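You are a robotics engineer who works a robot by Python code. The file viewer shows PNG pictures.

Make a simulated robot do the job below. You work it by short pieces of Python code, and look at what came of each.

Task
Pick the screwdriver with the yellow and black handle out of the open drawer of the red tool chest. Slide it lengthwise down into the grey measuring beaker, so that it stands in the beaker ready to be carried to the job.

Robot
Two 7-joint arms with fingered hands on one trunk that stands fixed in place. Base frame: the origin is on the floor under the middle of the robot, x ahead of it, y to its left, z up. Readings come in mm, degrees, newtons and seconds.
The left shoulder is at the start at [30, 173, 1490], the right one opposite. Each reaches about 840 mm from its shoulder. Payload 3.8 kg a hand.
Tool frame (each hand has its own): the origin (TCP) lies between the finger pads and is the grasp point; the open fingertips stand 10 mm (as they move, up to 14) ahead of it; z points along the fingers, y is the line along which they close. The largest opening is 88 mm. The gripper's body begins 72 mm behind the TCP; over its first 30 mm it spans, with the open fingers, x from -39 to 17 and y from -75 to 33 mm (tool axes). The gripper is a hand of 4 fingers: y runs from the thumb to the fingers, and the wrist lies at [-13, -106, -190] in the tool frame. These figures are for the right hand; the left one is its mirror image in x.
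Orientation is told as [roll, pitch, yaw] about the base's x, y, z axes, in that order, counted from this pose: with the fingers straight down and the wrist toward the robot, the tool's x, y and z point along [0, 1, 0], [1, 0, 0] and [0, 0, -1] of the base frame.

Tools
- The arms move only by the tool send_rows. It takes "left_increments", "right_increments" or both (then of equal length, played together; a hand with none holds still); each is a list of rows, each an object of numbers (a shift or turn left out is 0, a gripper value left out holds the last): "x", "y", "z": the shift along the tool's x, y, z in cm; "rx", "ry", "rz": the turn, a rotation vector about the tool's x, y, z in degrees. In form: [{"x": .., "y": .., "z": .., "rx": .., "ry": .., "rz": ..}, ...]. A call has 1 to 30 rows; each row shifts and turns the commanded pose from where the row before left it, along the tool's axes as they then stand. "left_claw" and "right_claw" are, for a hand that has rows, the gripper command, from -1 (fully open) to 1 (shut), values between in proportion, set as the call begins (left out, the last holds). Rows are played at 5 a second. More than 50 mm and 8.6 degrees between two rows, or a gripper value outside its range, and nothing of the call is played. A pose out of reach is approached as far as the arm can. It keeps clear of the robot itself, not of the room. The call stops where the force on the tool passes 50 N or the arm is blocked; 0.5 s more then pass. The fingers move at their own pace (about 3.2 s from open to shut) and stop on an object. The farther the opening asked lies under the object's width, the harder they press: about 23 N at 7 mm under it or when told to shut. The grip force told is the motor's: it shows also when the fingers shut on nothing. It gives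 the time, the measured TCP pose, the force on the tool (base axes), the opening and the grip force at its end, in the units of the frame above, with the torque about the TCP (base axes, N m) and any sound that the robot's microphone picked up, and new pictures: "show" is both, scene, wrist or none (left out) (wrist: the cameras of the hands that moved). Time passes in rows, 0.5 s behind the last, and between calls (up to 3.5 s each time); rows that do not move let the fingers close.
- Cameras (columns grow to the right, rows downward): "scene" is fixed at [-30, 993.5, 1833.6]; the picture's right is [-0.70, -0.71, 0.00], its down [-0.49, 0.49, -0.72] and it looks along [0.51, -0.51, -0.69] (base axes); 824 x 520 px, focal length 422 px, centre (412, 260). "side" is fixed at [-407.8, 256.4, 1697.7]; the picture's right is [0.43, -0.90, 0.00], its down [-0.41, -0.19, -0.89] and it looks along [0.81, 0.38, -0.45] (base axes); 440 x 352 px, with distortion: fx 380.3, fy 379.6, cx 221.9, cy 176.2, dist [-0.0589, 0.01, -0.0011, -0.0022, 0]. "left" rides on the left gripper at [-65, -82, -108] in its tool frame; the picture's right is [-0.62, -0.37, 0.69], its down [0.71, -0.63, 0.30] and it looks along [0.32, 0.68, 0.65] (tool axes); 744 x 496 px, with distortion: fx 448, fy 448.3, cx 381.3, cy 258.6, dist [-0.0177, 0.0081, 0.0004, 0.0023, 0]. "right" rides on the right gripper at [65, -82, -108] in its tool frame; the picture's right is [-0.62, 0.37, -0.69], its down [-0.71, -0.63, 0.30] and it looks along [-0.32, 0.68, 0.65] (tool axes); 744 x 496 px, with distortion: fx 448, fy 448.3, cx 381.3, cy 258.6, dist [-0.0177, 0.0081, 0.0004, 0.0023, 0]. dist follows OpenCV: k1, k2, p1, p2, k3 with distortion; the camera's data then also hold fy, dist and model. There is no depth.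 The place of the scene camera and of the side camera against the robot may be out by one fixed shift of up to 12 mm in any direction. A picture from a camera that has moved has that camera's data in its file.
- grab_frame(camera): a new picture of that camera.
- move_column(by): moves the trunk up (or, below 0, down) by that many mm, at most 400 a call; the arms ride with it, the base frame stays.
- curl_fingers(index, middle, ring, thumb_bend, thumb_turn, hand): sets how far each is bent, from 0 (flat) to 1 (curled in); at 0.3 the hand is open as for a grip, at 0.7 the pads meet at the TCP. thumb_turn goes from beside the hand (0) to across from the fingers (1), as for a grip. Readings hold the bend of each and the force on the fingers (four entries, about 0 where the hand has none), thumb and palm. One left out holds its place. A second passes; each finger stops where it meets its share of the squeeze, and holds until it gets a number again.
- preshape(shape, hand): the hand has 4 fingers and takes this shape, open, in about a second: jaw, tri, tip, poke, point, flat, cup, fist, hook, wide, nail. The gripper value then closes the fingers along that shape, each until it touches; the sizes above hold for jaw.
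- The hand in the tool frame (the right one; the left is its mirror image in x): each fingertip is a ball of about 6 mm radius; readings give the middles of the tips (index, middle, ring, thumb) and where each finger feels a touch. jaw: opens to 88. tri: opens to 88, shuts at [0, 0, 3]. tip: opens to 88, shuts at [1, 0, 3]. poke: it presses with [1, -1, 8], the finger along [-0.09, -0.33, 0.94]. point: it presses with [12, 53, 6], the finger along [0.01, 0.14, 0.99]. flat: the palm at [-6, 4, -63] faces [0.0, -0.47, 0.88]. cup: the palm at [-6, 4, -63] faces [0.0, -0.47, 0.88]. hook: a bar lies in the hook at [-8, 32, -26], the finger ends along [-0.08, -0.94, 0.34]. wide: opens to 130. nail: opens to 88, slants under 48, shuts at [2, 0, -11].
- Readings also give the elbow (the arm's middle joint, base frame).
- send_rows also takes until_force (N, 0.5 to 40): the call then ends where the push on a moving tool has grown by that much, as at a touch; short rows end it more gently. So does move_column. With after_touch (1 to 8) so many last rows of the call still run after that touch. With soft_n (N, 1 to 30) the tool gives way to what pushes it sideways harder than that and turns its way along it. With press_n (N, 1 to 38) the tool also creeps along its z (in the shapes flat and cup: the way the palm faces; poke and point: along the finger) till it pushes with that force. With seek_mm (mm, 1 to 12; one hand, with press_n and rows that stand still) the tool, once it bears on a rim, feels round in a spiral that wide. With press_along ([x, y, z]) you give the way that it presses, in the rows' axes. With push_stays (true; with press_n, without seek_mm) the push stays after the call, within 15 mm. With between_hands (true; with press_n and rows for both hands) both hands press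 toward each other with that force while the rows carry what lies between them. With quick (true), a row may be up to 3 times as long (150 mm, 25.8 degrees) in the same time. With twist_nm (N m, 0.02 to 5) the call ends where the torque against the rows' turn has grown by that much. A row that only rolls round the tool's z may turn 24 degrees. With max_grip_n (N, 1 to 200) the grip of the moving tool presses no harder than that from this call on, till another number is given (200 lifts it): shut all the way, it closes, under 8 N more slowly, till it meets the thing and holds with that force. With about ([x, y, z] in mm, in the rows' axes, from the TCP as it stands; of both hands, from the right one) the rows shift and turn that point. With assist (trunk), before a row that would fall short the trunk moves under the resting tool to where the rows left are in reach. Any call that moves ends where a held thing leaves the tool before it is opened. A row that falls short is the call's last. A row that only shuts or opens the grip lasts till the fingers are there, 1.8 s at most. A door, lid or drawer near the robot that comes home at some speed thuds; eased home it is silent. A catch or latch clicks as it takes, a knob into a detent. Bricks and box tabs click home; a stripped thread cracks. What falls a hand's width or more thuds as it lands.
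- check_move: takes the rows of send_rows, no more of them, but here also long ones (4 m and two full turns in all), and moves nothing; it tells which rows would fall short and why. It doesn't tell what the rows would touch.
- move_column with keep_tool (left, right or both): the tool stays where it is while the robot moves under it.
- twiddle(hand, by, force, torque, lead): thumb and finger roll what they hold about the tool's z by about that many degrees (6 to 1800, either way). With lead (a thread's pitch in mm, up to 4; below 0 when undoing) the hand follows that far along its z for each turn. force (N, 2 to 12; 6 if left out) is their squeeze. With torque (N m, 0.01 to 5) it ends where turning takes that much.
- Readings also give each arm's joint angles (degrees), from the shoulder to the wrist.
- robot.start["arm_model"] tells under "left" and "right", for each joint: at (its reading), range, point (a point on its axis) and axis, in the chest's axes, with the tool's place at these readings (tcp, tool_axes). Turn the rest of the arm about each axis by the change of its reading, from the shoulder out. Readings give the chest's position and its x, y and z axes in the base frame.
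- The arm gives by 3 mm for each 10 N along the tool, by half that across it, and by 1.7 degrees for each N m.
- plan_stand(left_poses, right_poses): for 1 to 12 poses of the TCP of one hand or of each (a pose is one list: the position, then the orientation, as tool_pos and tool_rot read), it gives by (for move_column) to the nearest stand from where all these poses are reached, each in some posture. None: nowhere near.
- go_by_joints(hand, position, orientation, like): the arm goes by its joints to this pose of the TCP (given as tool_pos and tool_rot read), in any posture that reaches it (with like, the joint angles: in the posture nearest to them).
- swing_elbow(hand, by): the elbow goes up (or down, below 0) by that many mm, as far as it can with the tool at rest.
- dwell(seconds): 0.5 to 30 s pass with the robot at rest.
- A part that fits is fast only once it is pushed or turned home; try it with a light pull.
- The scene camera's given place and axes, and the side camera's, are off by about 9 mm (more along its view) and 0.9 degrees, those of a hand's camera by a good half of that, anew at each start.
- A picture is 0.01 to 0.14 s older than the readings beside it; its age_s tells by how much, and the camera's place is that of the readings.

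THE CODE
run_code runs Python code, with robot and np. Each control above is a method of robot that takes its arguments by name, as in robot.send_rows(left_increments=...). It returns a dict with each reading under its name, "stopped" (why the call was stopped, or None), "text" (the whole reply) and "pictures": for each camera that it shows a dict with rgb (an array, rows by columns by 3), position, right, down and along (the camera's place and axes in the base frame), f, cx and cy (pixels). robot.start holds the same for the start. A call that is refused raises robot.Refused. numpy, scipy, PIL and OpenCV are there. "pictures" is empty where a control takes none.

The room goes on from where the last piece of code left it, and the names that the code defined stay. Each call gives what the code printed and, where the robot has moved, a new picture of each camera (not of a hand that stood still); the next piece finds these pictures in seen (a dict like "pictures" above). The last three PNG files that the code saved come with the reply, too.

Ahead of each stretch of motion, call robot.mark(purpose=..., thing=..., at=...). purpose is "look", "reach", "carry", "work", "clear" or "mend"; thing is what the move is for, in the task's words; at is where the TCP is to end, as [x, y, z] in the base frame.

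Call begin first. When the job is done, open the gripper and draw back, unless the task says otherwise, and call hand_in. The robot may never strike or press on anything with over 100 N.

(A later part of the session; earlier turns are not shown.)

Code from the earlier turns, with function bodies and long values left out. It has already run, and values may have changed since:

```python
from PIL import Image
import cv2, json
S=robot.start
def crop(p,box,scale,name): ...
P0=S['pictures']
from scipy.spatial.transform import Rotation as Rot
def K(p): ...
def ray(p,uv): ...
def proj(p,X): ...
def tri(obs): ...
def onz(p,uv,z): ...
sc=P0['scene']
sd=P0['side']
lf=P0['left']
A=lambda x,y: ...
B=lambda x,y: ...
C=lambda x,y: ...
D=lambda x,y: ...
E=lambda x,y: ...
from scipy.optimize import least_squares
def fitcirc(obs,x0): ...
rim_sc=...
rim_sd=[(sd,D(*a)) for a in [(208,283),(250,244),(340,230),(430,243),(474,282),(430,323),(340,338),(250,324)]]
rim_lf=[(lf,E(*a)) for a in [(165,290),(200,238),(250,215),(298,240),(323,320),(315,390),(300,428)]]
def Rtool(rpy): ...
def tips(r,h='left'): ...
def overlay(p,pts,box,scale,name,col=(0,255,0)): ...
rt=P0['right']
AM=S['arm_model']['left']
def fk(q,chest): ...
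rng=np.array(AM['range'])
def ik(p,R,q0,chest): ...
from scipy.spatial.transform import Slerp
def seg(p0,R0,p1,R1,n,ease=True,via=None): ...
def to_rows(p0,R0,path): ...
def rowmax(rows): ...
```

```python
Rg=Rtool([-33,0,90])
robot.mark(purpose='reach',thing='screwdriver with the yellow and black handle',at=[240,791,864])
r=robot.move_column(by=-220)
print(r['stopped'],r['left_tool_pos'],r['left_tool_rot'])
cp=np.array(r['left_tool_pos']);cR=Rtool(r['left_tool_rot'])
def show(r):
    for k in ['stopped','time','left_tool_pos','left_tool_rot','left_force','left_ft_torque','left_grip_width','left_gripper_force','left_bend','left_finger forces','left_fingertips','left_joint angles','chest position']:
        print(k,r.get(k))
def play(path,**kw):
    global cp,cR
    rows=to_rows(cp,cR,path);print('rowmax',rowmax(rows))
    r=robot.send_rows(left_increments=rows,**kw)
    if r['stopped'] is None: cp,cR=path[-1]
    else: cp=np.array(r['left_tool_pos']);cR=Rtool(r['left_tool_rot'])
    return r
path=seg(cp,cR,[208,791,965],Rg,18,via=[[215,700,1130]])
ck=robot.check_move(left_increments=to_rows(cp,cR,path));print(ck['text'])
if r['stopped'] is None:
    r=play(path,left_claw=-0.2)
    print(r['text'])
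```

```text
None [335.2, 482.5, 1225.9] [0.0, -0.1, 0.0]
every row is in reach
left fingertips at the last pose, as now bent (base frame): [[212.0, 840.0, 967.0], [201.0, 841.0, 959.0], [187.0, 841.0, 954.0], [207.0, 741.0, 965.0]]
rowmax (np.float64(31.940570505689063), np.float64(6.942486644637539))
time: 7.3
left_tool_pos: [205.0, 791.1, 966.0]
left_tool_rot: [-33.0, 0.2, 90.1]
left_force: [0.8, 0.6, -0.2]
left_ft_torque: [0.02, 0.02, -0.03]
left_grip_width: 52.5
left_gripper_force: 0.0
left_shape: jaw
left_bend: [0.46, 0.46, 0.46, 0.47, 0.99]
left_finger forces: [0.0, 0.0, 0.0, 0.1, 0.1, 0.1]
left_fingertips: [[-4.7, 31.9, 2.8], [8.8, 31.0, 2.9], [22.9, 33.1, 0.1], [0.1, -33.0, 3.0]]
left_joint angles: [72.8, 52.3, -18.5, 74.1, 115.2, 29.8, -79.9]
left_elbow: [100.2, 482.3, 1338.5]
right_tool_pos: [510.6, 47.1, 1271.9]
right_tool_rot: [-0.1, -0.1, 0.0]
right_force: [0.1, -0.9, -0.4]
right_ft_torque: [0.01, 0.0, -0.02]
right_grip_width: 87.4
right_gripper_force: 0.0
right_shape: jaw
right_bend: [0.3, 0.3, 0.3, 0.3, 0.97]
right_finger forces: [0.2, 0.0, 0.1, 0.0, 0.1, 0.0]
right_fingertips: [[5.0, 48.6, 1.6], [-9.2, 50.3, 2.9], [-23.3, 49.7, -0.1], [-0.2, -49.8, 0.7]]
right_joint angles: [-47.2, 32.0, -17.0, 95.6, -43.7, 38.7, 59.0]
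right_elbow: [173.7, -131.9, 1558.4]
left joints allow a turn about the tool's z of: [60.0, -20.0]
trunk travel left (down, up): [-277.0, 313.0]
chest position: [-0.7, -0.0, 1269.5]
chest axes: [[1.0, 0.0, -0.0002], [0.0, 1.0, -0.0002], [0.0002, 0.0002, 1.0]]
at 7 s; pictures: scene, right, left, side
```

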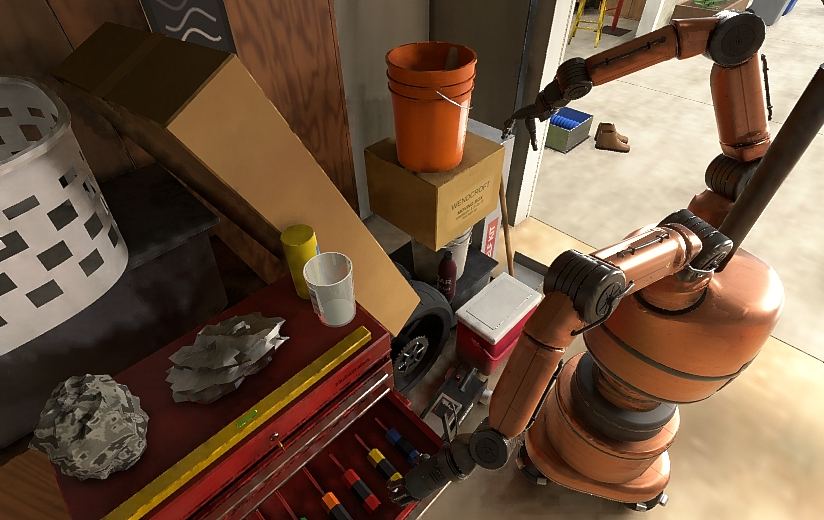

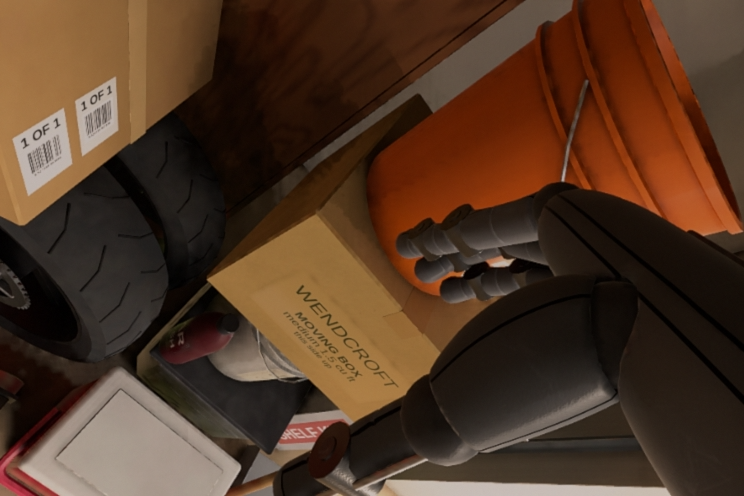

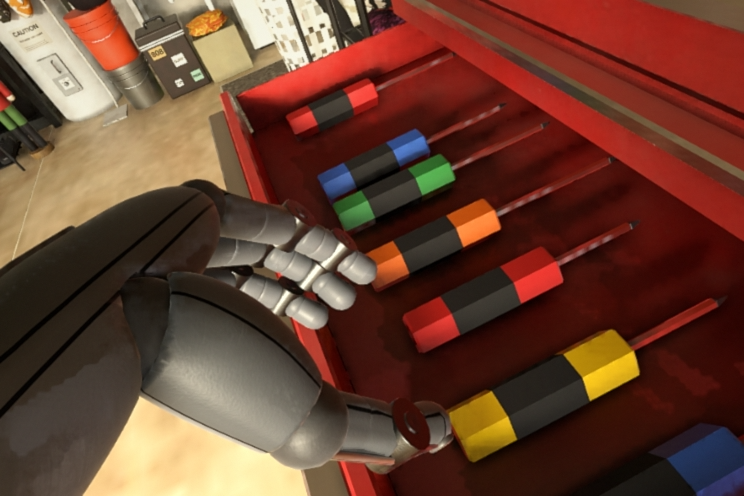

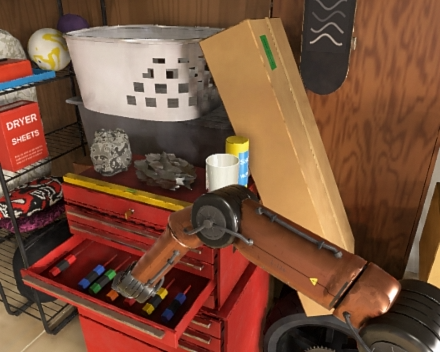

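```python
P1=dict(seen);r1=r
l1=P1['left']
print({a:b for a,b in l1.items() if a!='rgb'})
pts=np.array([[368.8,789.8,861.8],[307.6,791,862.8],[211.9,792.1,859.5],[373.6,858.9,862.1],[215.7,857.5,865.9]])
overlay(l1,np.vstack([pts,tips(r1)]),(280,190,744,496),3,'a.png')
overlay(P1['scene'],tips(r1),(350,420,480,520),8,'b.png')
overlay(P1['side'],tips(r1),(95,255,195,330),10,'c.png')
```

```text
{'position': array([ 202.3,  709.4, 1090.8]), 'right': array([ 0.897 , -0.3707, -0.2409]), 'down': array([-0.4337, -0.6323, -0.6419]), 'along': array([ 0.0856,  0.6802, -0.728 ]), 'f': 448.0, 'cx': 381.3, 'cy': 258.6, 'fy': 448.3, 'dist': array([-0.0177,  0.0081,  0.0004,  0.0023,  0.    ]), 'model': 'radial', 'age_s': 0.113}
at 7 s; pictures: a.png, b.png, c.png
```

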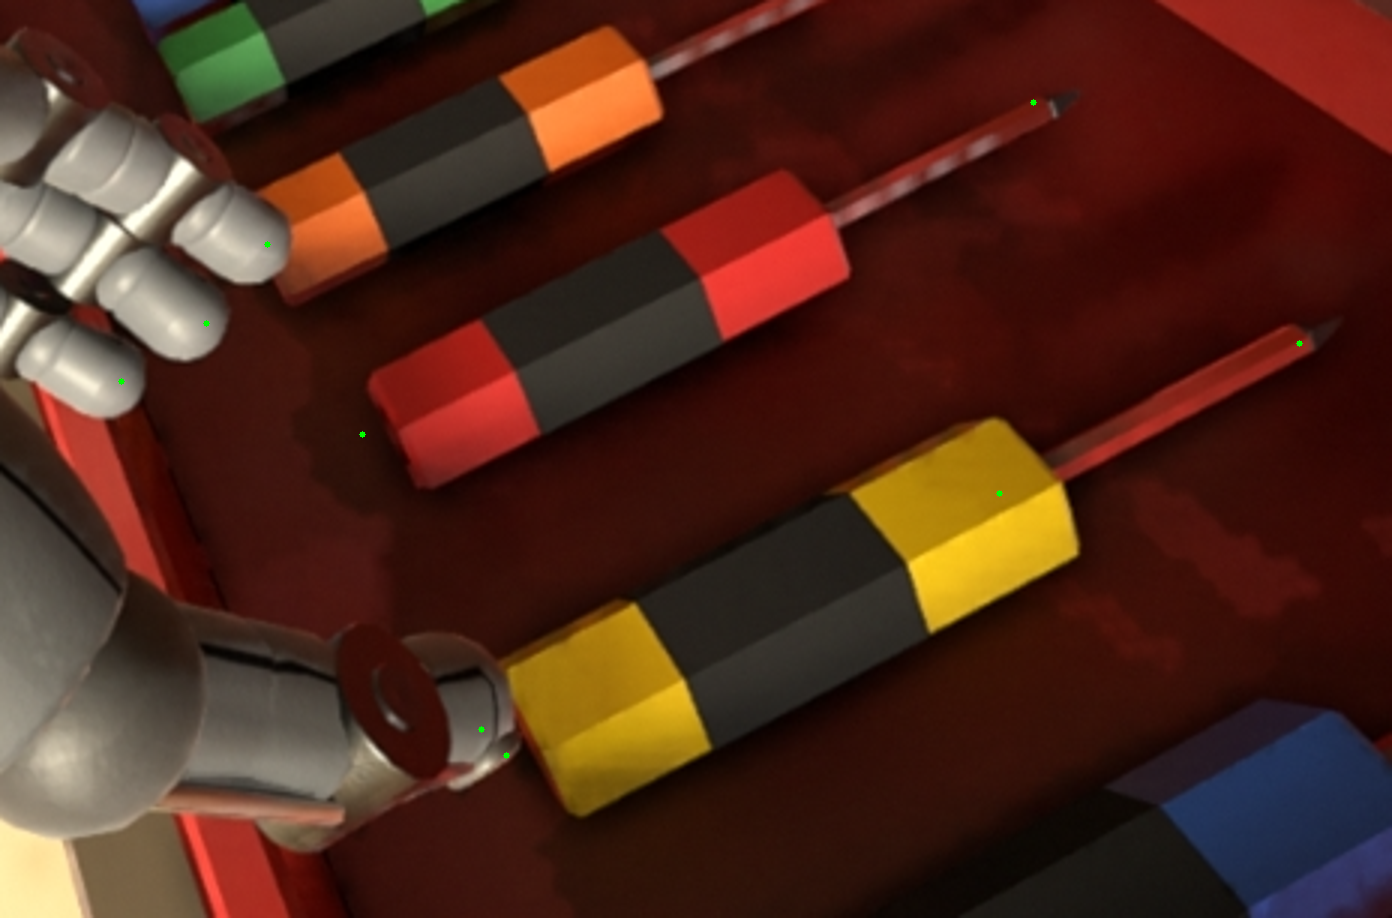

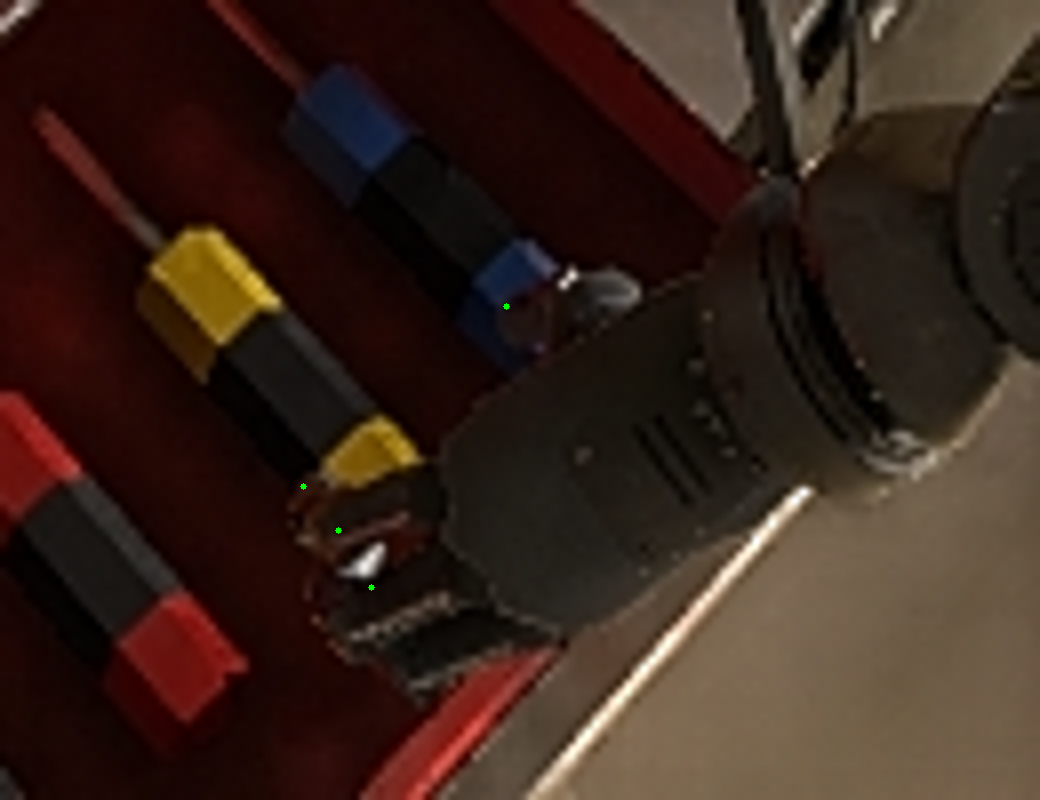

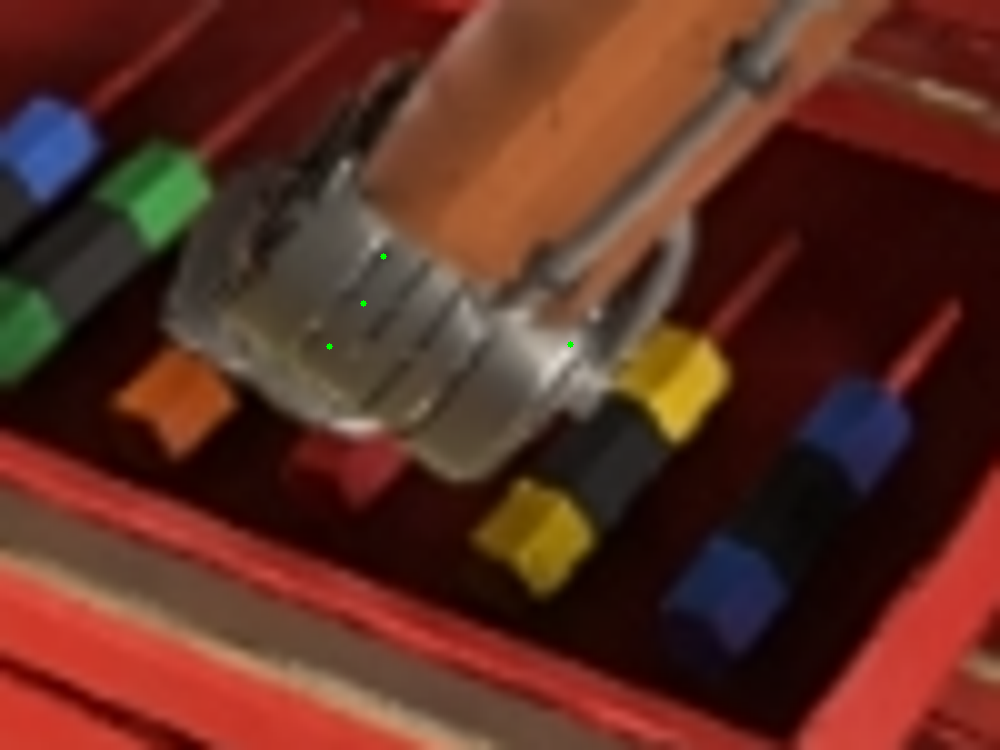

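```python
def cr(ox,oy,s): return lambda x,y:(ox+x/s-.5,oy+y/s-.5)
L1=cr(280,190,3);SC=cr(345,420,12);SD=cr(130,270,14)
def adj(p,e):
    Rc=np.array([p['right'],p['down'],p['along']]).T
    Rn=Rc@Rot.from_rotvec(np.radians(e[3:])).as_matrix()
    q=dict(p);q['position']=np.array(p['position'])+Rc@e[:3];q['right'],q['down'],q['along']=Rn.T
    return q
feats={
 'f+':[('s',sc,SC(285,405)),('d',sd,SD(443,238)),('l',l1,L1(1000,418))],
 'f-':[('s',sc,SC(345,345)),('d',sd,SD(505,265)),('l',l1,L1(1062,484))],
 'fs':[('s',sc,SC(385,345)),('d',sd,SD(533,320)),('l',l1,L1(1079,551))],
 'fb+':[('s',sc,SC(392,520)),('d',sd,SD(362,330)),('l',l1,L1(851,492))],
 'fb-':[('s',sc,SC(455,462)),('d',sd,SD(425,355)),('l',l1,L1(906,562))],
 'fbs':[('s',sc,SC(482,458)),('d',sd,SD(457,410)),('l',l1,L1(929,633))],
 'rb+':[('s',sc,SC(548,697)),('d',sd,SD(238,462)),('l',l1,L1(636,601))],
 'rb-':[('s',sc,SC(607,635)),('d',sd,SD(303,482)),('l',l1,L1(685,678))],
 'rbs':[('s',sc,SC(640,625)),('d',sd,SD(343,545)),('l',l1,L1(712,748))],
 'b+':[('s',sc,SC(643,802)),('d',sd,SD(172,545)),('l',l1,L1(503,668))],
 'b-':[('s',sc,SC(705,740)),('d',sd,SD(243,572)),('l',l1,L1(548,750))],
 'bs':[('s',sc,SC(735,730)),('d',sd,SD(272,628)),('l',l1,L1(579,817))],
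 'yshaft':[('s',sc,SC(120,172)),('d',sd,SD(625,120)),('l',l1,L1(1308,335))],
 'rshaft':[('s',sc,A(449,420)),('d',sd,SD(380,25)),('l',l1,L1(1052,107))],
 'oshaft':[('d',sd,B(682,210)),('l',l1,(608,162))],
 'gshaft':[('d',sd,B(601,185)),('l',l1,(543,126))],
 'bshaft':[('d',sd,B(533,175)),('l',l1,(500,107))],
 'dfar':[('d',sd,B(55,248)),('l',l1,(221,93))],
 'corner':[('s',sc,C(835,795)),('d',sd,D(305,805)),('l',lf,E(706,606))],
 'rim':[('s',sc,C(468,413)),('d',sd,D(341,282))],
 'wipes':[('s',sc,C(287,209)),('d',sd,D(459,119))],
 'dcorner':[('s',sc,A(1110,400)),('d',sd,B(828,562))],
 'boxtop':[('s',sc,(167,126)),('d',sd,(200,42))],
 'boxlow':[('s',sc,(420,299)),('l',lf,(677,194))],
}
t0=tips(S);t1=tips(r1);L0=cr(200,150,2.5);S0=cr(420,20,5);D0=cr(230,50,10)
known=[('l',l1,L1(249,242),t1[0],4),('l',l1,L1(186,318),t1[1],4),('l',l1,L1(106,378),t1[2],4),('l',l1,L1(462,715),t1[3],6),
 ('l',lf,L0(366,229),t0[0],5),('l',lf,L0(321,291),t0[1],5),('l',lf,L0(259,339),t0[2],5),
 ('s',sc,S0(386,822),t0[3],1.2),('s',sc,S0(110,732),t0[0],1.5),('s',sc,S0(170,710),t0[2],1.5),
 ('d',sd,D0(345,745),t0[3],1),('d',sd,D0(520,620),t0[0],1),('d',sd,D0(460,615),t0[1],1)]
def BA(feats,known):
    names=list(feats);X0=np.array([tri([(p,uv) for _,p,uv in feats[n]])[0] for n in names])
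    ci={'s':0,'d':1,'l':2};sig=np.array([8,8,10,.7,.7,.7]*2+[3,3,4,.4,.4,.4])
    def f(x):
        e=x[:18].reshape(3,6);X=x[18:].reshape(-1,3);res=[x[:18]/sig]
        for n,Xi in zip(names,X):
            for c,p,uv in feats[n]: res.append((proj(adj(p,e[ci[c]]),Xi)[0]-uv)/(1.5 if c=='l' else .7))
        for c,p,uv,Xi,s in known: res.append((proj(adj(p,e[ci[c]]),Xi)[0]-uv)/s)
        return np.concatenate(res)
    s=least_squares(f,np.r_[np.zeros(18),X0.ravel()],loss='soft_l1',f_scale=2,max_nfev=25)
    return s.x[:18].reshape(3,6),dict(zip(names,s.x[18:].reshape(-1,3))),X0,s
e,X,X0,s=BA(feats,known)
print(e.round(2),np.sqrt(np.mean(s.fun**2)),np.abs(s.fun).max())
for (n,v),v0 in zip(X.items(),X0): print(n,v.round(1),v0)
print(s.fun[-26:].round(1))
```

```text
[[ 4.09  5.34 -6.35  0.48 -0.35  0.76]
 [ 1.92  2.57  4.32  0.19  0.37  0.07]
 [ 1.25  0.49 -0.97 -0.23  0.48  0.07]] 0.9556810878161005 8.32543893619667
f+ [319.3 798.9 863. ] [307.9 798.4 873.7]
f- [319.2 783.8 862.5] [308.4 783.5 872.3]
fs [318.1 776.2 851.6] [307.1 776.1 861.2]
fb+ [288.5 799.1 864.1] [278.6 798.8 873. ]
fb- [288.  784.1 864.2] [278.5 783.7 872.5]
fbs [288.5 776.7 850.2] [279.2 776.9 858.8]
rb+ [245.6 799.9 864. ] [237.  800.  871.5]
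rb- [245.6 784.7 864.1] [237.4 785.  871.6]
rbs [245.5 776.7 851.3] [237.7 777.  857.7]
b+ [220.  800.  864.7] [212.7 800.1 870.1]
b- [220.1 784.7 863.7] [213.2 784.6 868.7]
bs [220.2 777.1 851.4] [213.  777.5 856.6]
yshaft [380.9 790.2 851.4] [366.9 790.1 863.2]
rshaft [387.2 860.  849.4] [372.8 858.4 860.5]
oshaft [483.5 980.2 777.6] [ 525.9 1030.9  724.6]
gshaft [419.3 996.7 841.2] [ 430.7 1022.4  822.1]
bshaft [ 407.3 1046.7  842.5] [ 412.3 1067.7  829.6]
dfar [ 168.6 1232.8  885.8] [ 162.3 1246.4  883.5]
corner [ 402.   644.5 1087.8] [ 400.4  647.4 1088.3]
rim [ 527.5  689.9 1229.3] [ 516.1  694.  1233.1]
wipes [ 631.4  687.2 1257.9] [ 618.1  691.9 1260.9]
dcorner [168.2 655.3 893.1] [158.7 655.6 901.5]
boxtop [ 672.9  832.4 1540. ] [ 656.5  836.1 1539.7]
boxlow [688.5 255.7 654.5] [687.5 257.6 656.4]
[-0.2 -0.6 -0.  -0.3 -0.3 -0.5 -0.4 -0.1  0.5  0.8  0.4  0.4  0.   0.9  0.7 -0.2  8.3 -2.4 -7.1  3.5  0.4 -0.2 -0.4  0.4 -0.2  0.4]
at 7 s; pictures: none, as the robot has not moved
```

```python
known[8]=('s',sc,S0(110,732),t0[2],1.5);known[9]=('s',sc,S0(170,710),t0[0],1.5)
for k in ('oshaft','gshaft','bshaft'): feats.pop(k)
e,X,X0,s=BA(feats,known)
print(e.round(2),np.sqrt(np.mean(s.fun**2)),np.abs(s.fun).max())
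for (n,v),v0 in zip(X.items(),X0): print(n,v.round(1),v0)
print(s.fun[-26:].round(1))
print(s.fun[18:-26].round(1))
crop(l1,(200,20,660,260),3,'a.png')
```

```text
[[ 5.67  3.85 -3.85  0.36 -0.41  0.84]
 [ 1.74  1.48  5.32  0.13  0.39  0.09]
 [ 1.13  0.65 -1.39 -0.17  0.54  0.08]] 0.32926251379338045 1.3415010437605328
f+ [319.3 798.5 863.4] [307.9 798.4 873.7]
f- [319.3 783.5 862.8] [308.4 783.5 872.3]
fs [318.2 775.9 851.9] [307.1 776.1 861.2]
fb+ [288.6 798.8 864.5] [278.6 798.8 873. ]
fb- [288.1 783.7 864.5] [278.5 783.7 872.5]
fbs [288.6 776.4 850.5] [279.2 776.9 858.8]
rb+ [245.7 799.6 864.5] [237.  800.  871.5]
rb- [245.7 784.4 864.5] [237.4 785.  871.6]
rbs [245.5 776.4 851.7] [237.7 777.  857.7]
b+ [220.1 799.7 865.1] [212.7 800.1 870.1]
b- [220.2 784.4 864.1] [213.2 784.6 868.7]
bs [220.2 776.8 851.8] [213.  777.5 856.6]
yshaft [381.  789.8 851.8] [366.9 790.1 863.2]
rshaft [387.2 859.5 849.9] [372.8 858.4 860.5]
dfar [ 169.  1232.1  886.3] [ 162.3 1246.4  883.5]
corner [ 401.7  644.  1088. ] [ 400.4  647.4 1088.3]
rim [ 526.4  689.1 1229.6] [ 516.1  694.  1233.1]
wipes [ 630.   686.3 1258.1] [ 618.1  691.9 1260.9]
dcorner [168.4 655.3 893.3] [158.7 655.6 901.5]
boxtop [ 670.6  830.6 1540. ] [ 656.5  836.1 1539.7]
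boxlow [691.  253.4 648.3] [687.5 257.6 656.4]
[-0.2 -0.6 -0.  -0.3 -0.3 -0.6 -0.4 -0.2  0.5  0.8  0.4  0.4  0.   0.9  0.4 -0.5  0.5  0.3  0.   0.2  0.4 -0.2 -0.4  0.3 -0.2  0.4]
[-0.  -0.4  0.   0.6 -0.1 -0.2  0.   0.  -0.4  0.1  0.1 -0.  -0.2 -0.  -0.2 -0.2 -0.   0.2 -0.  -0.1  0.1  0.  -0.1 -0.  -0.1 -0.  -0.4 -0.2  0.1  0.2  0.4
  0.4 -0.1  0.1  0.3 -0.2 -0.3 -0.1  0.7 -0.  -0.3  0.1 -0.  -0.2  0.3  0.3 -0.1 -0.1  0.2  0.4 -0.  -0.3  0.2  0.  -0.   0.2  0.  -0.3  0.   0.1 -0.1 -0.
 -0.8 -0.3  0.2  0.2  0.1  0.3 -0.1 -0.3  0.1  0.1 -0.  -0.4  0.1  0.3 -0.2 -0.1 -0.1 -0.2  0.7  0.  -0.4 -0.   0.   0.5  0.1 -0.3 -0.1  0.2  0.2 -0.4  0.2
  0.  -0.  -0.1 -0.1  0.1 -0.  -0.1 -0.1  0.1 -0.  -0.  -0.   0.  -0.   0.2  0.2 -0.4 -0.4 -0.3  0.4  0.3]
at 7 s; pictures: a.png
```

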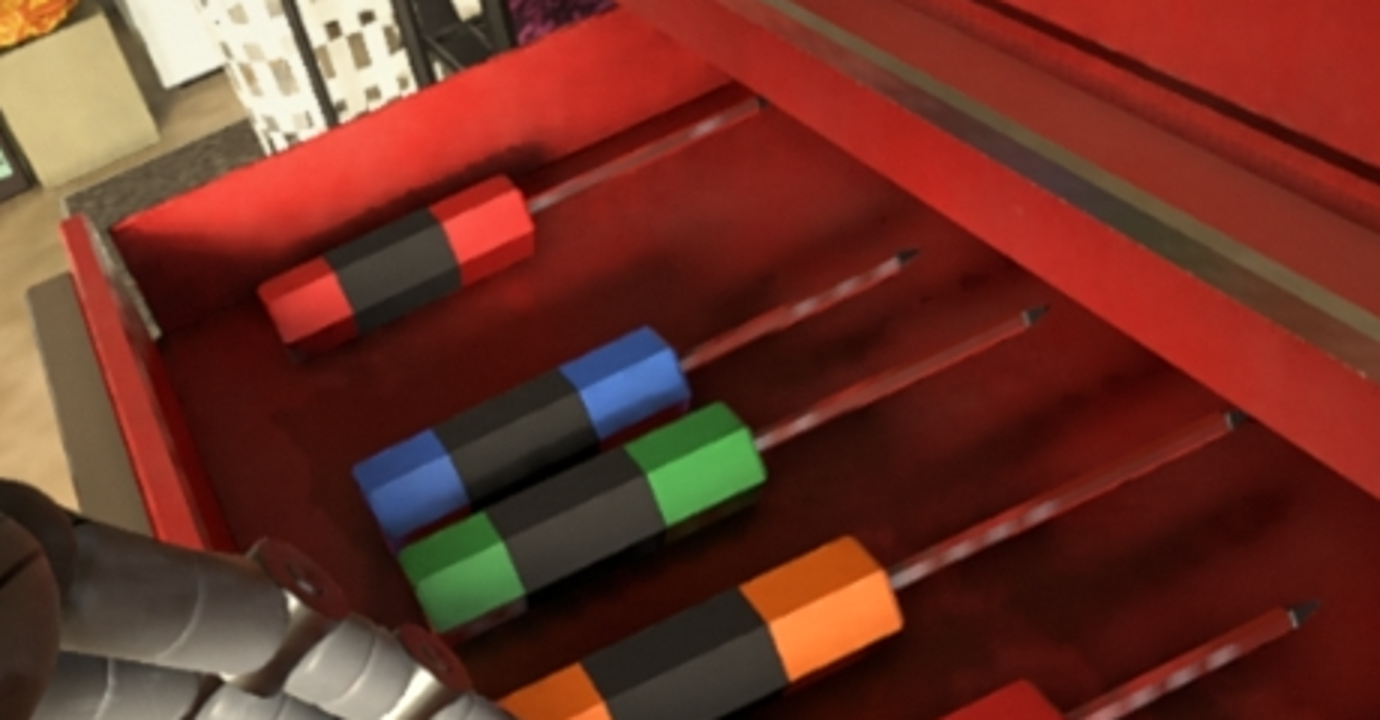

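```python
cp=np.array(r['left_tool_pos']);cR=Rtool(r['left_tool_rot'])
Rg=Rot.from_euler('z',-0.6,degrees=True).as_matrix()@Rot.from_euler('x',8,degrees=True).as_matrix()@Rtool([-30,0,90])
robot.mark(purpose='reach',thing='screwdriver with the yellow and black handle',at=[245,791,855])
r=play(seg(cp,cR,[244,790,888],Rg,7,via=[[240,790,930]]),left_claw=-0.06)
show(r)
```

```text
rowmax (np.float64(16.42564959197015), np.float64(1.6465086221464278))
stopped None
time 9.2
left_tool_pos [246.2, 790.9, 888.1]
left_tool_rot [-29.9, -8.2, 89.4]
left_force [0.5, -0.7, -0.8]
left_ft_torque [-0.03, 0.01, 0.01]
left_grip_width 46.2
left_gripper_force 0.0
left_bend [0.49, 0.49, 0.48, 0.49, 1.0]
left_finger forces [0.1, 0.0, 0.0, 0.1, 0.0, 0.0]
left_fingertips [[-4.8, 28.6, 2.9], [8.5, 28.8, 3.1], [23.1, 30.3, 0.4], [-0.3, -29.7, 3.1]]
left_joint angles [65.8, 66.6, -24.7, 66.7, 145.5, 32.1, -103.8]
chest position [-0.8, 0.1, 1269.5]
at 9 s; pictures: scene, left, side
```

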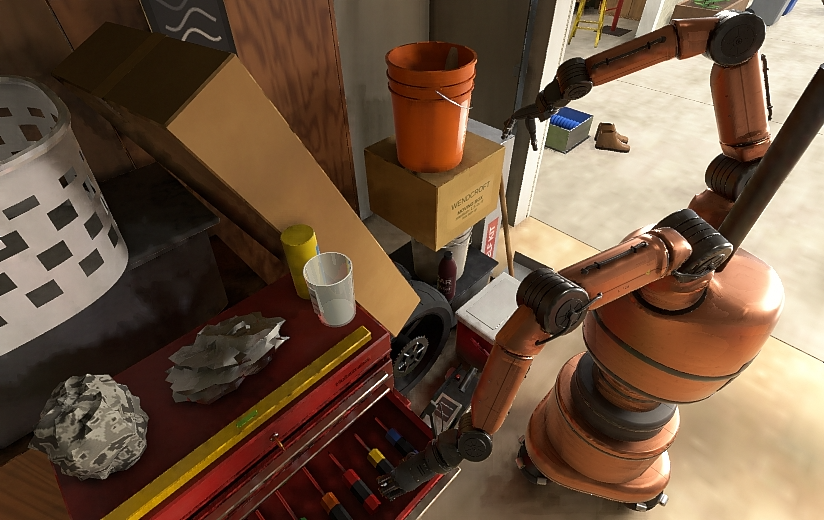

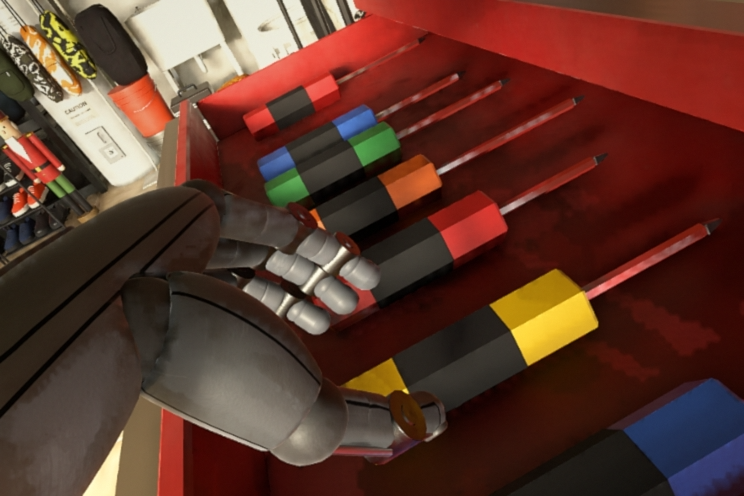

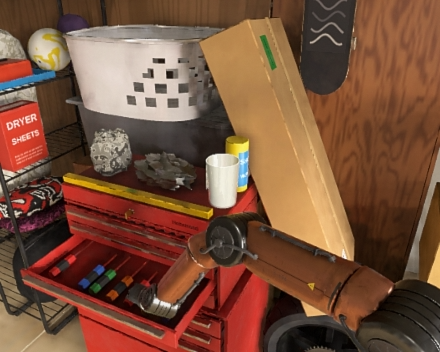

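```python
P2=dict(seen);r2=r;l2=P2['left']
keys=['f+','f-','fs','fb+','fb-','fbs','rb+','rb-','rbs','b+','b-','bs','yshaft','rshaft']
overlay(adj(l2,e[2]),np.vstack([[X[k] for k in keys],tips(r2)]),(280,140,744,496),3,'a.png')
print({k:((proj(adj(l2,e[2]),X[k])[0]+.5-[280,140])*3).round() for k in keys})
```

```text
{'f+': array([844., 387.]), 'f-': array([924., 457.]), 'fs': array([964., 557.]), 'fb+': array([638., 494.]), 'fb-': array([701., 572.]), 'fbs': array([756., 678.]), 'rb+': array([343., 652.]), 'rb-': array([389., 742.]), 'rbs': array([446., 848.]), 'b+': array([163., 748.]), 'b-': array([201., 850.]), 'bs': array([260., 950.]), 'yshaft': array([1286.,  263.]), 'rshaft': array([954.,  63.])}
at 9 s; pictures: a.png
```

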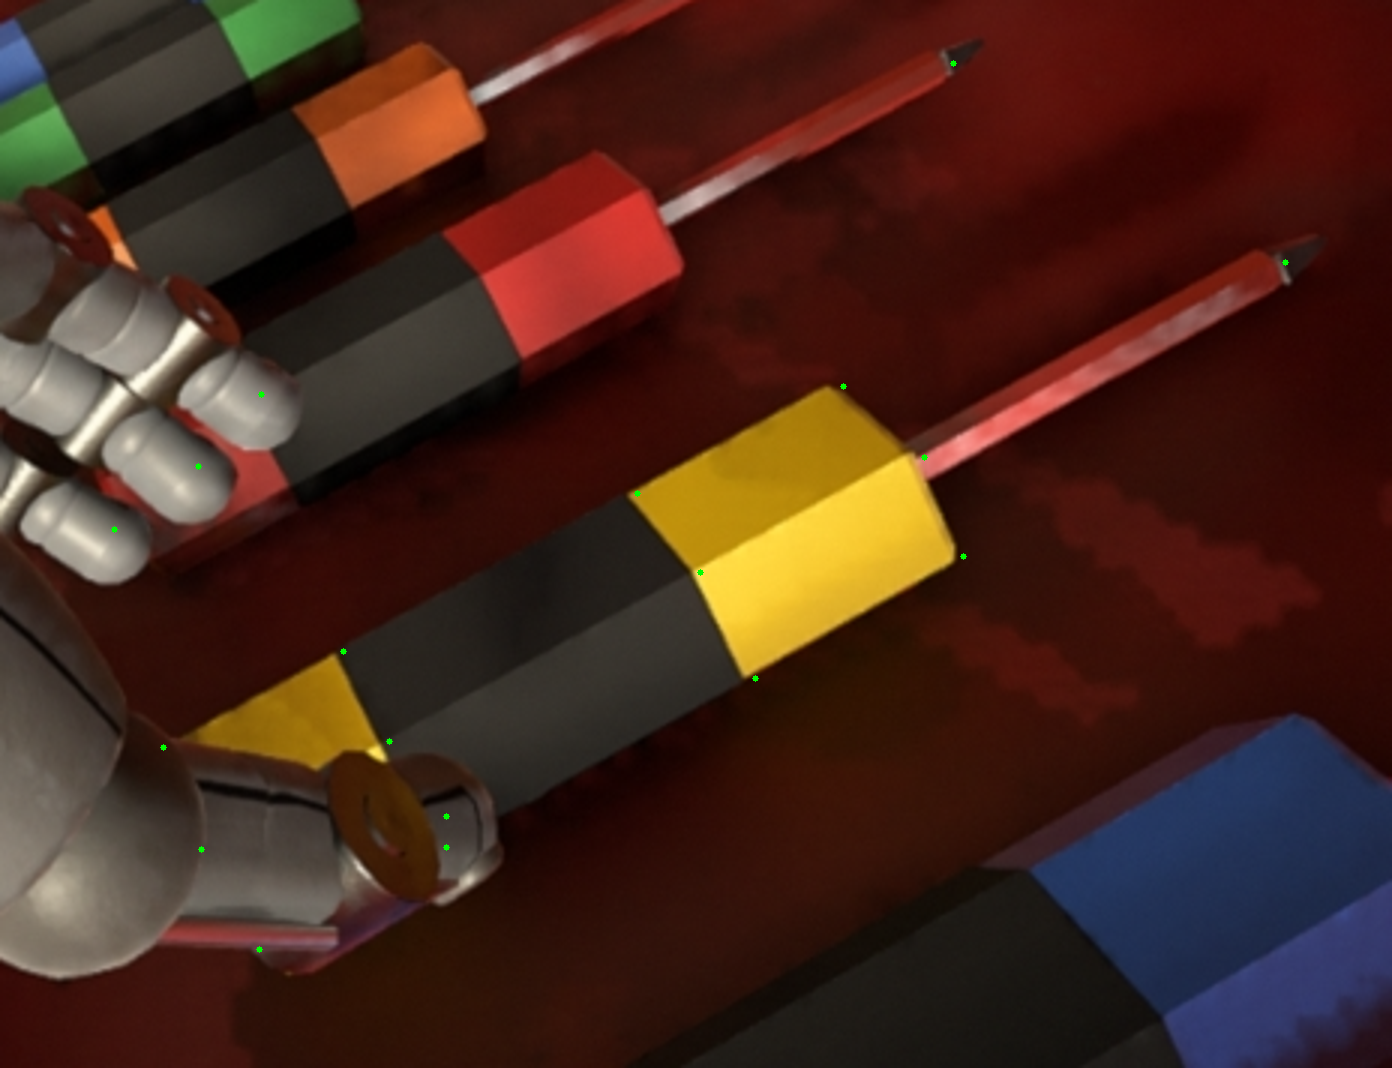

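```python
cp=np.array(r['left_tool_pos']);cR=Rtool(r['left_tool_rot'])
r=play(seg(cp,cR,[245,791.5,854.5],cR,7),until_force=3)
show(r)
if r['stopped'] is None or r['left_tool_pos'][2]<857.5:
    r=robot.send_rows(left_increments=[{}]*4,left_claw=1)
    print(r['text'])
```

```text
rowmax (np.float64(6.333206029087811), np.float64(5.447359927017515e-15))
stopped stopped in row 7 (left hand): the force on the tool changed by as much as was asked; the commanded pose now lies on the row's line, as far along as the tool got
time 11.6
left_tool_pos [243.1, 793.1, 856.9]
left_tool_rot [-30.0, -8.0, 89.4]
left_force [0.3, -0.1, 2.2]
left_ft_torque [-0.05, 0.02, 0.01]
left_grip_width 46.6
left_gripper_force 0.1
left_bend [0.49, 0.49, 0.48, 0.49, 1.0]
left_finger forces [0.0, 0.1, 0.0, 0.1, 1.3, 0.0]
left_fingertips [[-4.8, 28.6, 2.9], [8.5, 28.8, 3.1], [23.1, 30.3, 0.4], [-1.3, -30.0, 3.2]]
left_joint angles [67.4, 72.5, -24.6, 59.9, 146.0, 31.4, -103.1]
chest position [-0.8, -0.1, 1269.5]
time: 13.5
left_tool_pos: [244.0, 792.5, 857.8]
left_tool_rot: [-30.0, -8.5, 89.4]
left_force: [-0.3, 1.1, 3.7]
left_mean force: [0.05, 1.05, 3.3]
left_ft_torque: [0.1, 0.07, 0.01]
left_grip_width: 20.4
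left_gripper_force: 23.3
left_shape: jaw
left_bend: [0.61, 0.61, 0.63, 0.59, 1.0]
left_finger forces: [14.1, 7.1, 4.6, 0.1, 19.5, 0.0]
left_fingertips: [[-5.1, 16.6, 2.6], [9.0, 16.2, 3.3], [22.8, 14.5, 0.9], [0.4, -17.0, 1.9]]
left_touch: [[-6.0, 13.1, 3.7], [8.2, 13.9, 1.4], [25.1, 12.6, 5.2], [-0.3, -14.1, 0.9]]
left_joint angles: [67.3, 72.3, -24.8, 60.2, 146.6, 31.7, -103.5]
left_elbow: [137.7, 478.1, 1232.5]
right_tool_pos: [510.4, 46.8, 1271.9]
right_tool_rot: [-0.1, -0.1, 0.0]
right_force: [0.1, -0.1, -0.2]
right_mean force: [0.04, 0.0, -0.02]
right_ft_torque: [0.02, 0.02, -0.02]
right_grip_width: 87.4
right_gripper_force: 0.1
right_shape: jaw
right_bend: [0.3, 0.3, 0.3, 0.3, 0.97]
right_finger forces: [0.0, 0.0, 0.0, 0.1, 0.0, 0.0]
right_fingertips: [[5.0, 48.6, 1.6], [-9.2, 50.3, 2.9], [-23.3, 49.7, -0.1], [-0.2, -49.8, 0.7]]
right_joint angles: [-47.2, 32.0, -17.0, 95.6, -43.7, 38.7, 59.0]
right_elbow: [173.7, -131.9, 1558.4]
left joints allow a turn about the tool's z of: [40.0, -70.0]
trunk travel left (down, up): [-277.0, 313.0]
chest position: [-0.9, -0.2, 1269.5]
chest axes: [[1.0, 0.0, -0.0001], [0.0, 1.0, 0.0001], [0.0001, -0.0001, 1.0]]
at 14 s; pictures: scene, left, side
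```

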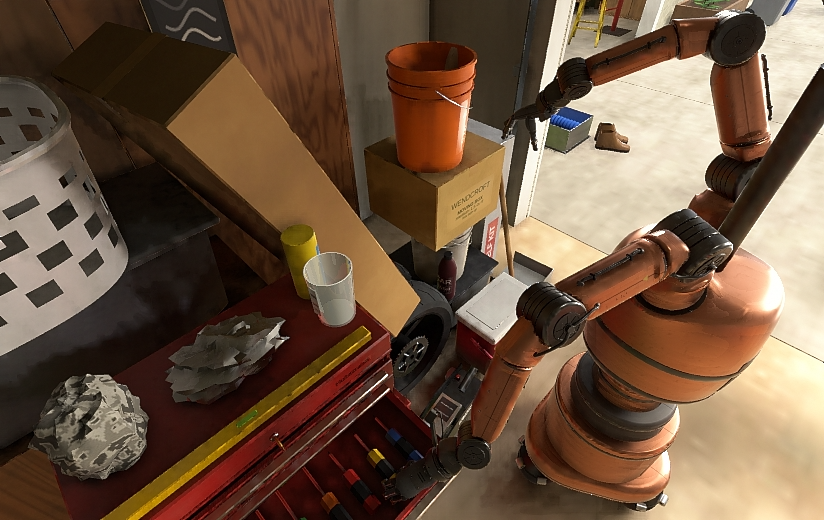

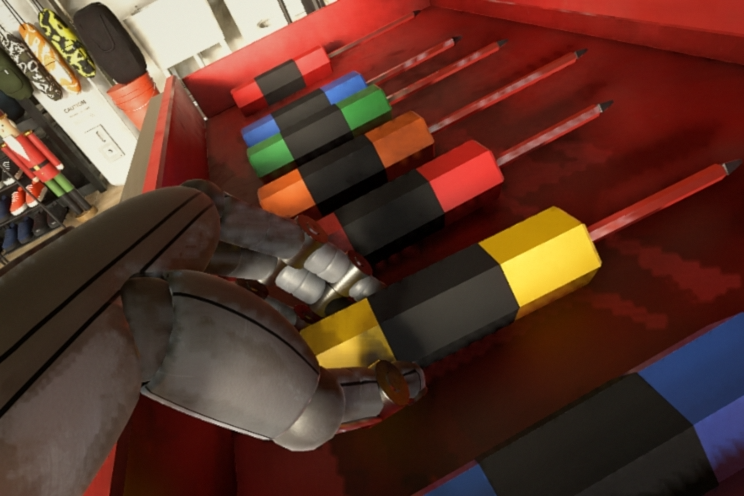

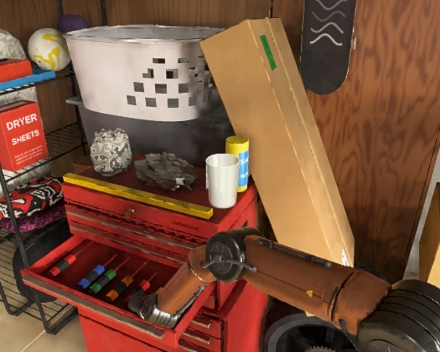

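```python
P3=dict(seen);r3=r;l3=P3['left']
overlay(adj(l3,e[2]),np.vstack([[X[k] for k in keys],tips(r3)]),(280,140,744,496),3,'a.png')
a=Image.fromarray(sc['rgb']).crop((340,410,470,520)).resize((780,660),Image.BICUBIC);b=Image.fromarray(P3['scene']['rgb']).crop((340,410,470,520)).resize((780,660),Image.BICUBIC)
Image.fromarray(np.hstack([np.array(a),np.array(b)])).save('b.png')
```

```text
at 14 s; pictures: a.png, b.png
```

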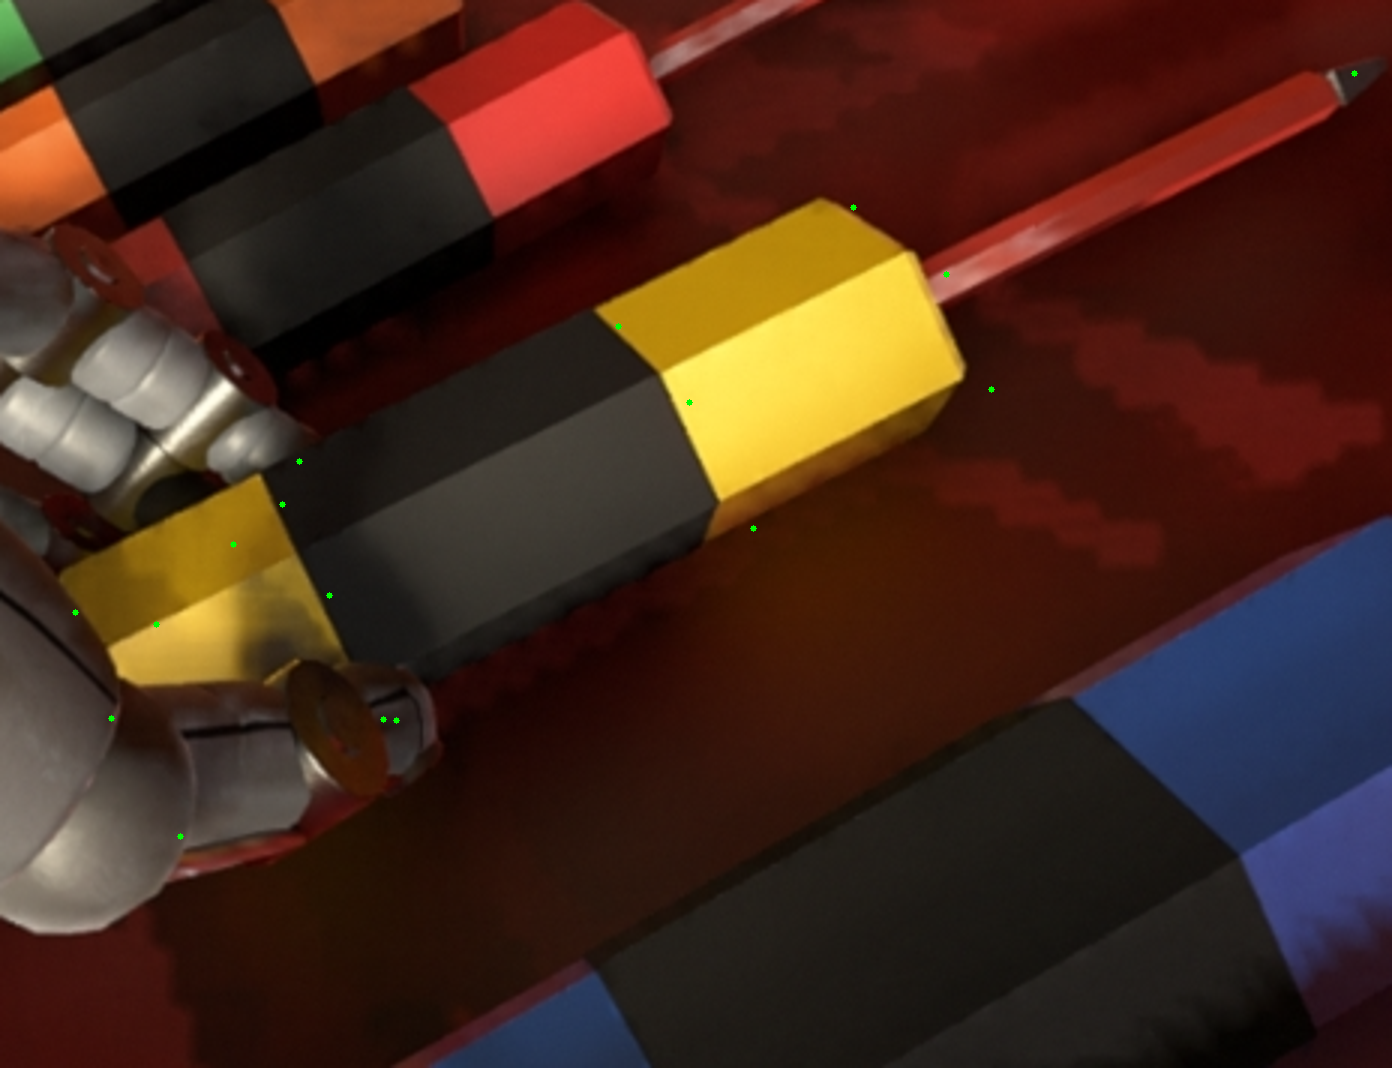

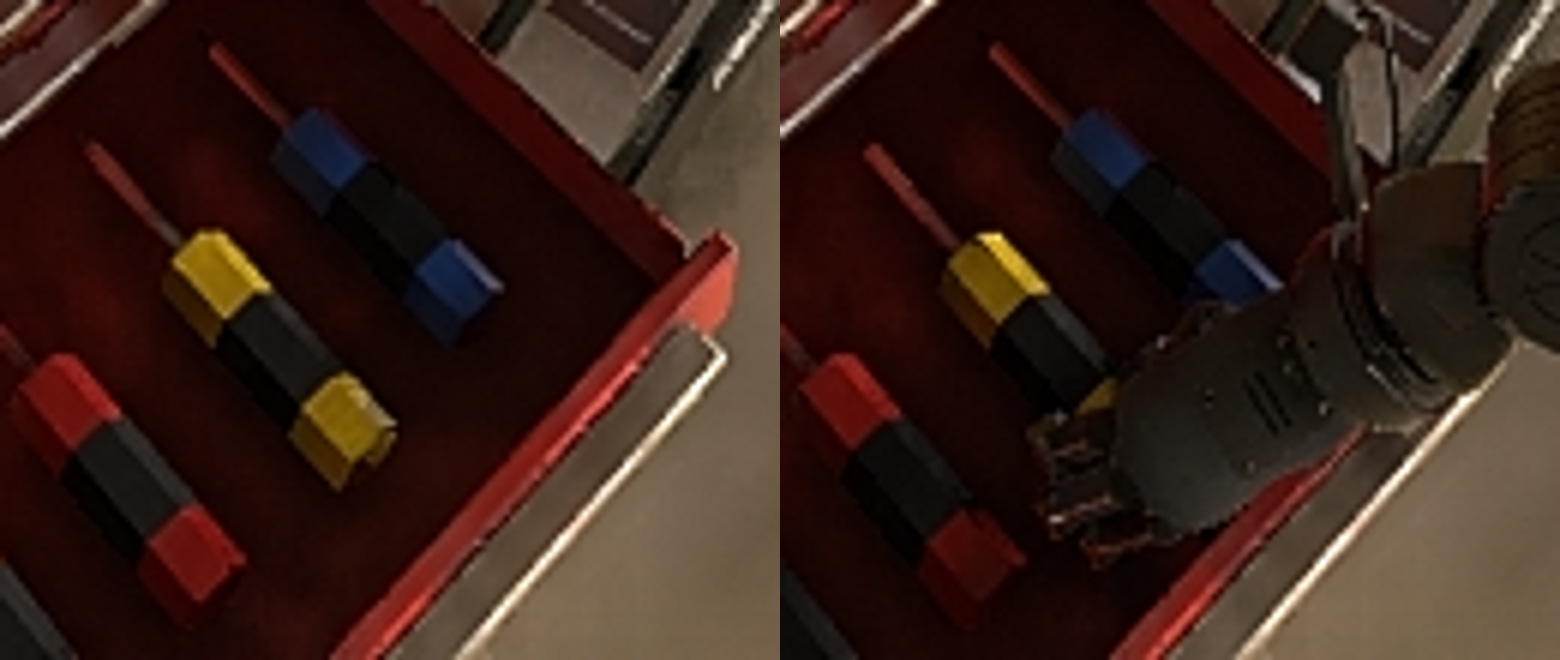

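```python
a_sc,a_sd=adj(sc,e[0]),adj(sd,e[1])
for n,a,b in [('handle1 end',(738,22),(955,150)),('handle2 end',(748,95),(966,232)),('drawer side back top',(755,105),(1005,298)),('drawer front inner',(1075,420),(820,548))]:
    print(n,tri([(a_sc,A(*a)),(a_sd,B(*b))]))
def yline(obs):
    M=[];b=[]
    for p,uv in obs:
        o,d=ray(adj(p,e[2]),uv);n=np.array([d[2],-d[0]]);n/=np.linalg.norm(n);M.append(n);b.append(n@o[[0,2]])
    return np.linalg.lstsq(np.array(M),np.array(b),rcond=None)[0].round(1)
print('face bottom edge',yline([(l1,(666,190)),(l1,(743,241)),(l2,(743,130)),(l2,(560,73)),(l3,(743,64))]))
print('level',tri([(a_sc,C(722,795)),(a_sd,D(228,703))]))
```

```text
handle1 end (array([ 368.5,  685.2, 1009.2]), [1.9, 1.9])
handle2 end (array([370.4, 682.6, 945.7]), [4.3, 4.3])
drawer side back top (array([388.5, 665. , 887.9]), [2.5, 2.5])
drawer front inner (array([177.6, 668.5, 885.5]), [2.4, 2.4])
face bottom edge [402.9 877.8]
level (array([ 417. ,  682.3, 1110.6]), [0.1, 0.1])
at 14 s; pictures: none, as the robot has not moved
```

```python
cp=np.array(r['left_tool_pos']);cR=Rtool(r['left_tool_rot'])
path=seg(cp,cR,[190,788,990],cR,14,via=[[240,792,895],[195,790,930]])
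print(np.array([p for p,_ in path]).round())
robot.mark(purpose='carry',thing='screwdriver with the yellow and black handle',at=[526,689,1240])
r=play(path)
show(r);print(r.get('left_touch'))
```

```text
[[243. 792. 862.]
 [242. 792. 867.]
 [240. 792. 875.]
 [236. 792. 883.]
 [231. 792. 893.]
 [224. 791. 904.]
 [217. 791. 915.]
 [210. 790. 927.]
 [204. 790. 940.]
 [199. 789. 952.]
 [195. 789. 964.]
 [192. 789. 975.]
 [191. 788. 984.]
 [190. 788. 990.]]
rowmax (np.float64(14.01747646617481), np.float64(1.2522854879304316e-15))
stopped stopped in row 11 (left hand): the held thing left the tool; the commanded pose is now the measured one
time 16.0
left_tool_pos [195.6, 788.1, 960.0]
left_tool_rot [-29.9, -8.2, 89.4]
left_force [-0.4, -0.2, 0.4]
left_ft_torque [0.0, 0.02, 0.0]
left_grip_width 4.1
left_gripper_force 0.1
left_bend [0.7, 0.7, 0.69, 0.69, 1.0]
left_finger forces [0.0, 0.0, 0.0, 0.0, 0.1, 0.0]
left_fingertips [[-3.5, 5.9, 2.9], [8.9, 5.4, 2.0], [22.5, 9.5, -1.0], [1.0, -1.0, -0.9]]
left_joint angles [67.0, 53.8, -27.3, 80.2, 136.9, 37.1, -99.9]
chest position [-0.8, -0.1, 1269.5]
None
at 16 s; pictures: scene, left, side
```

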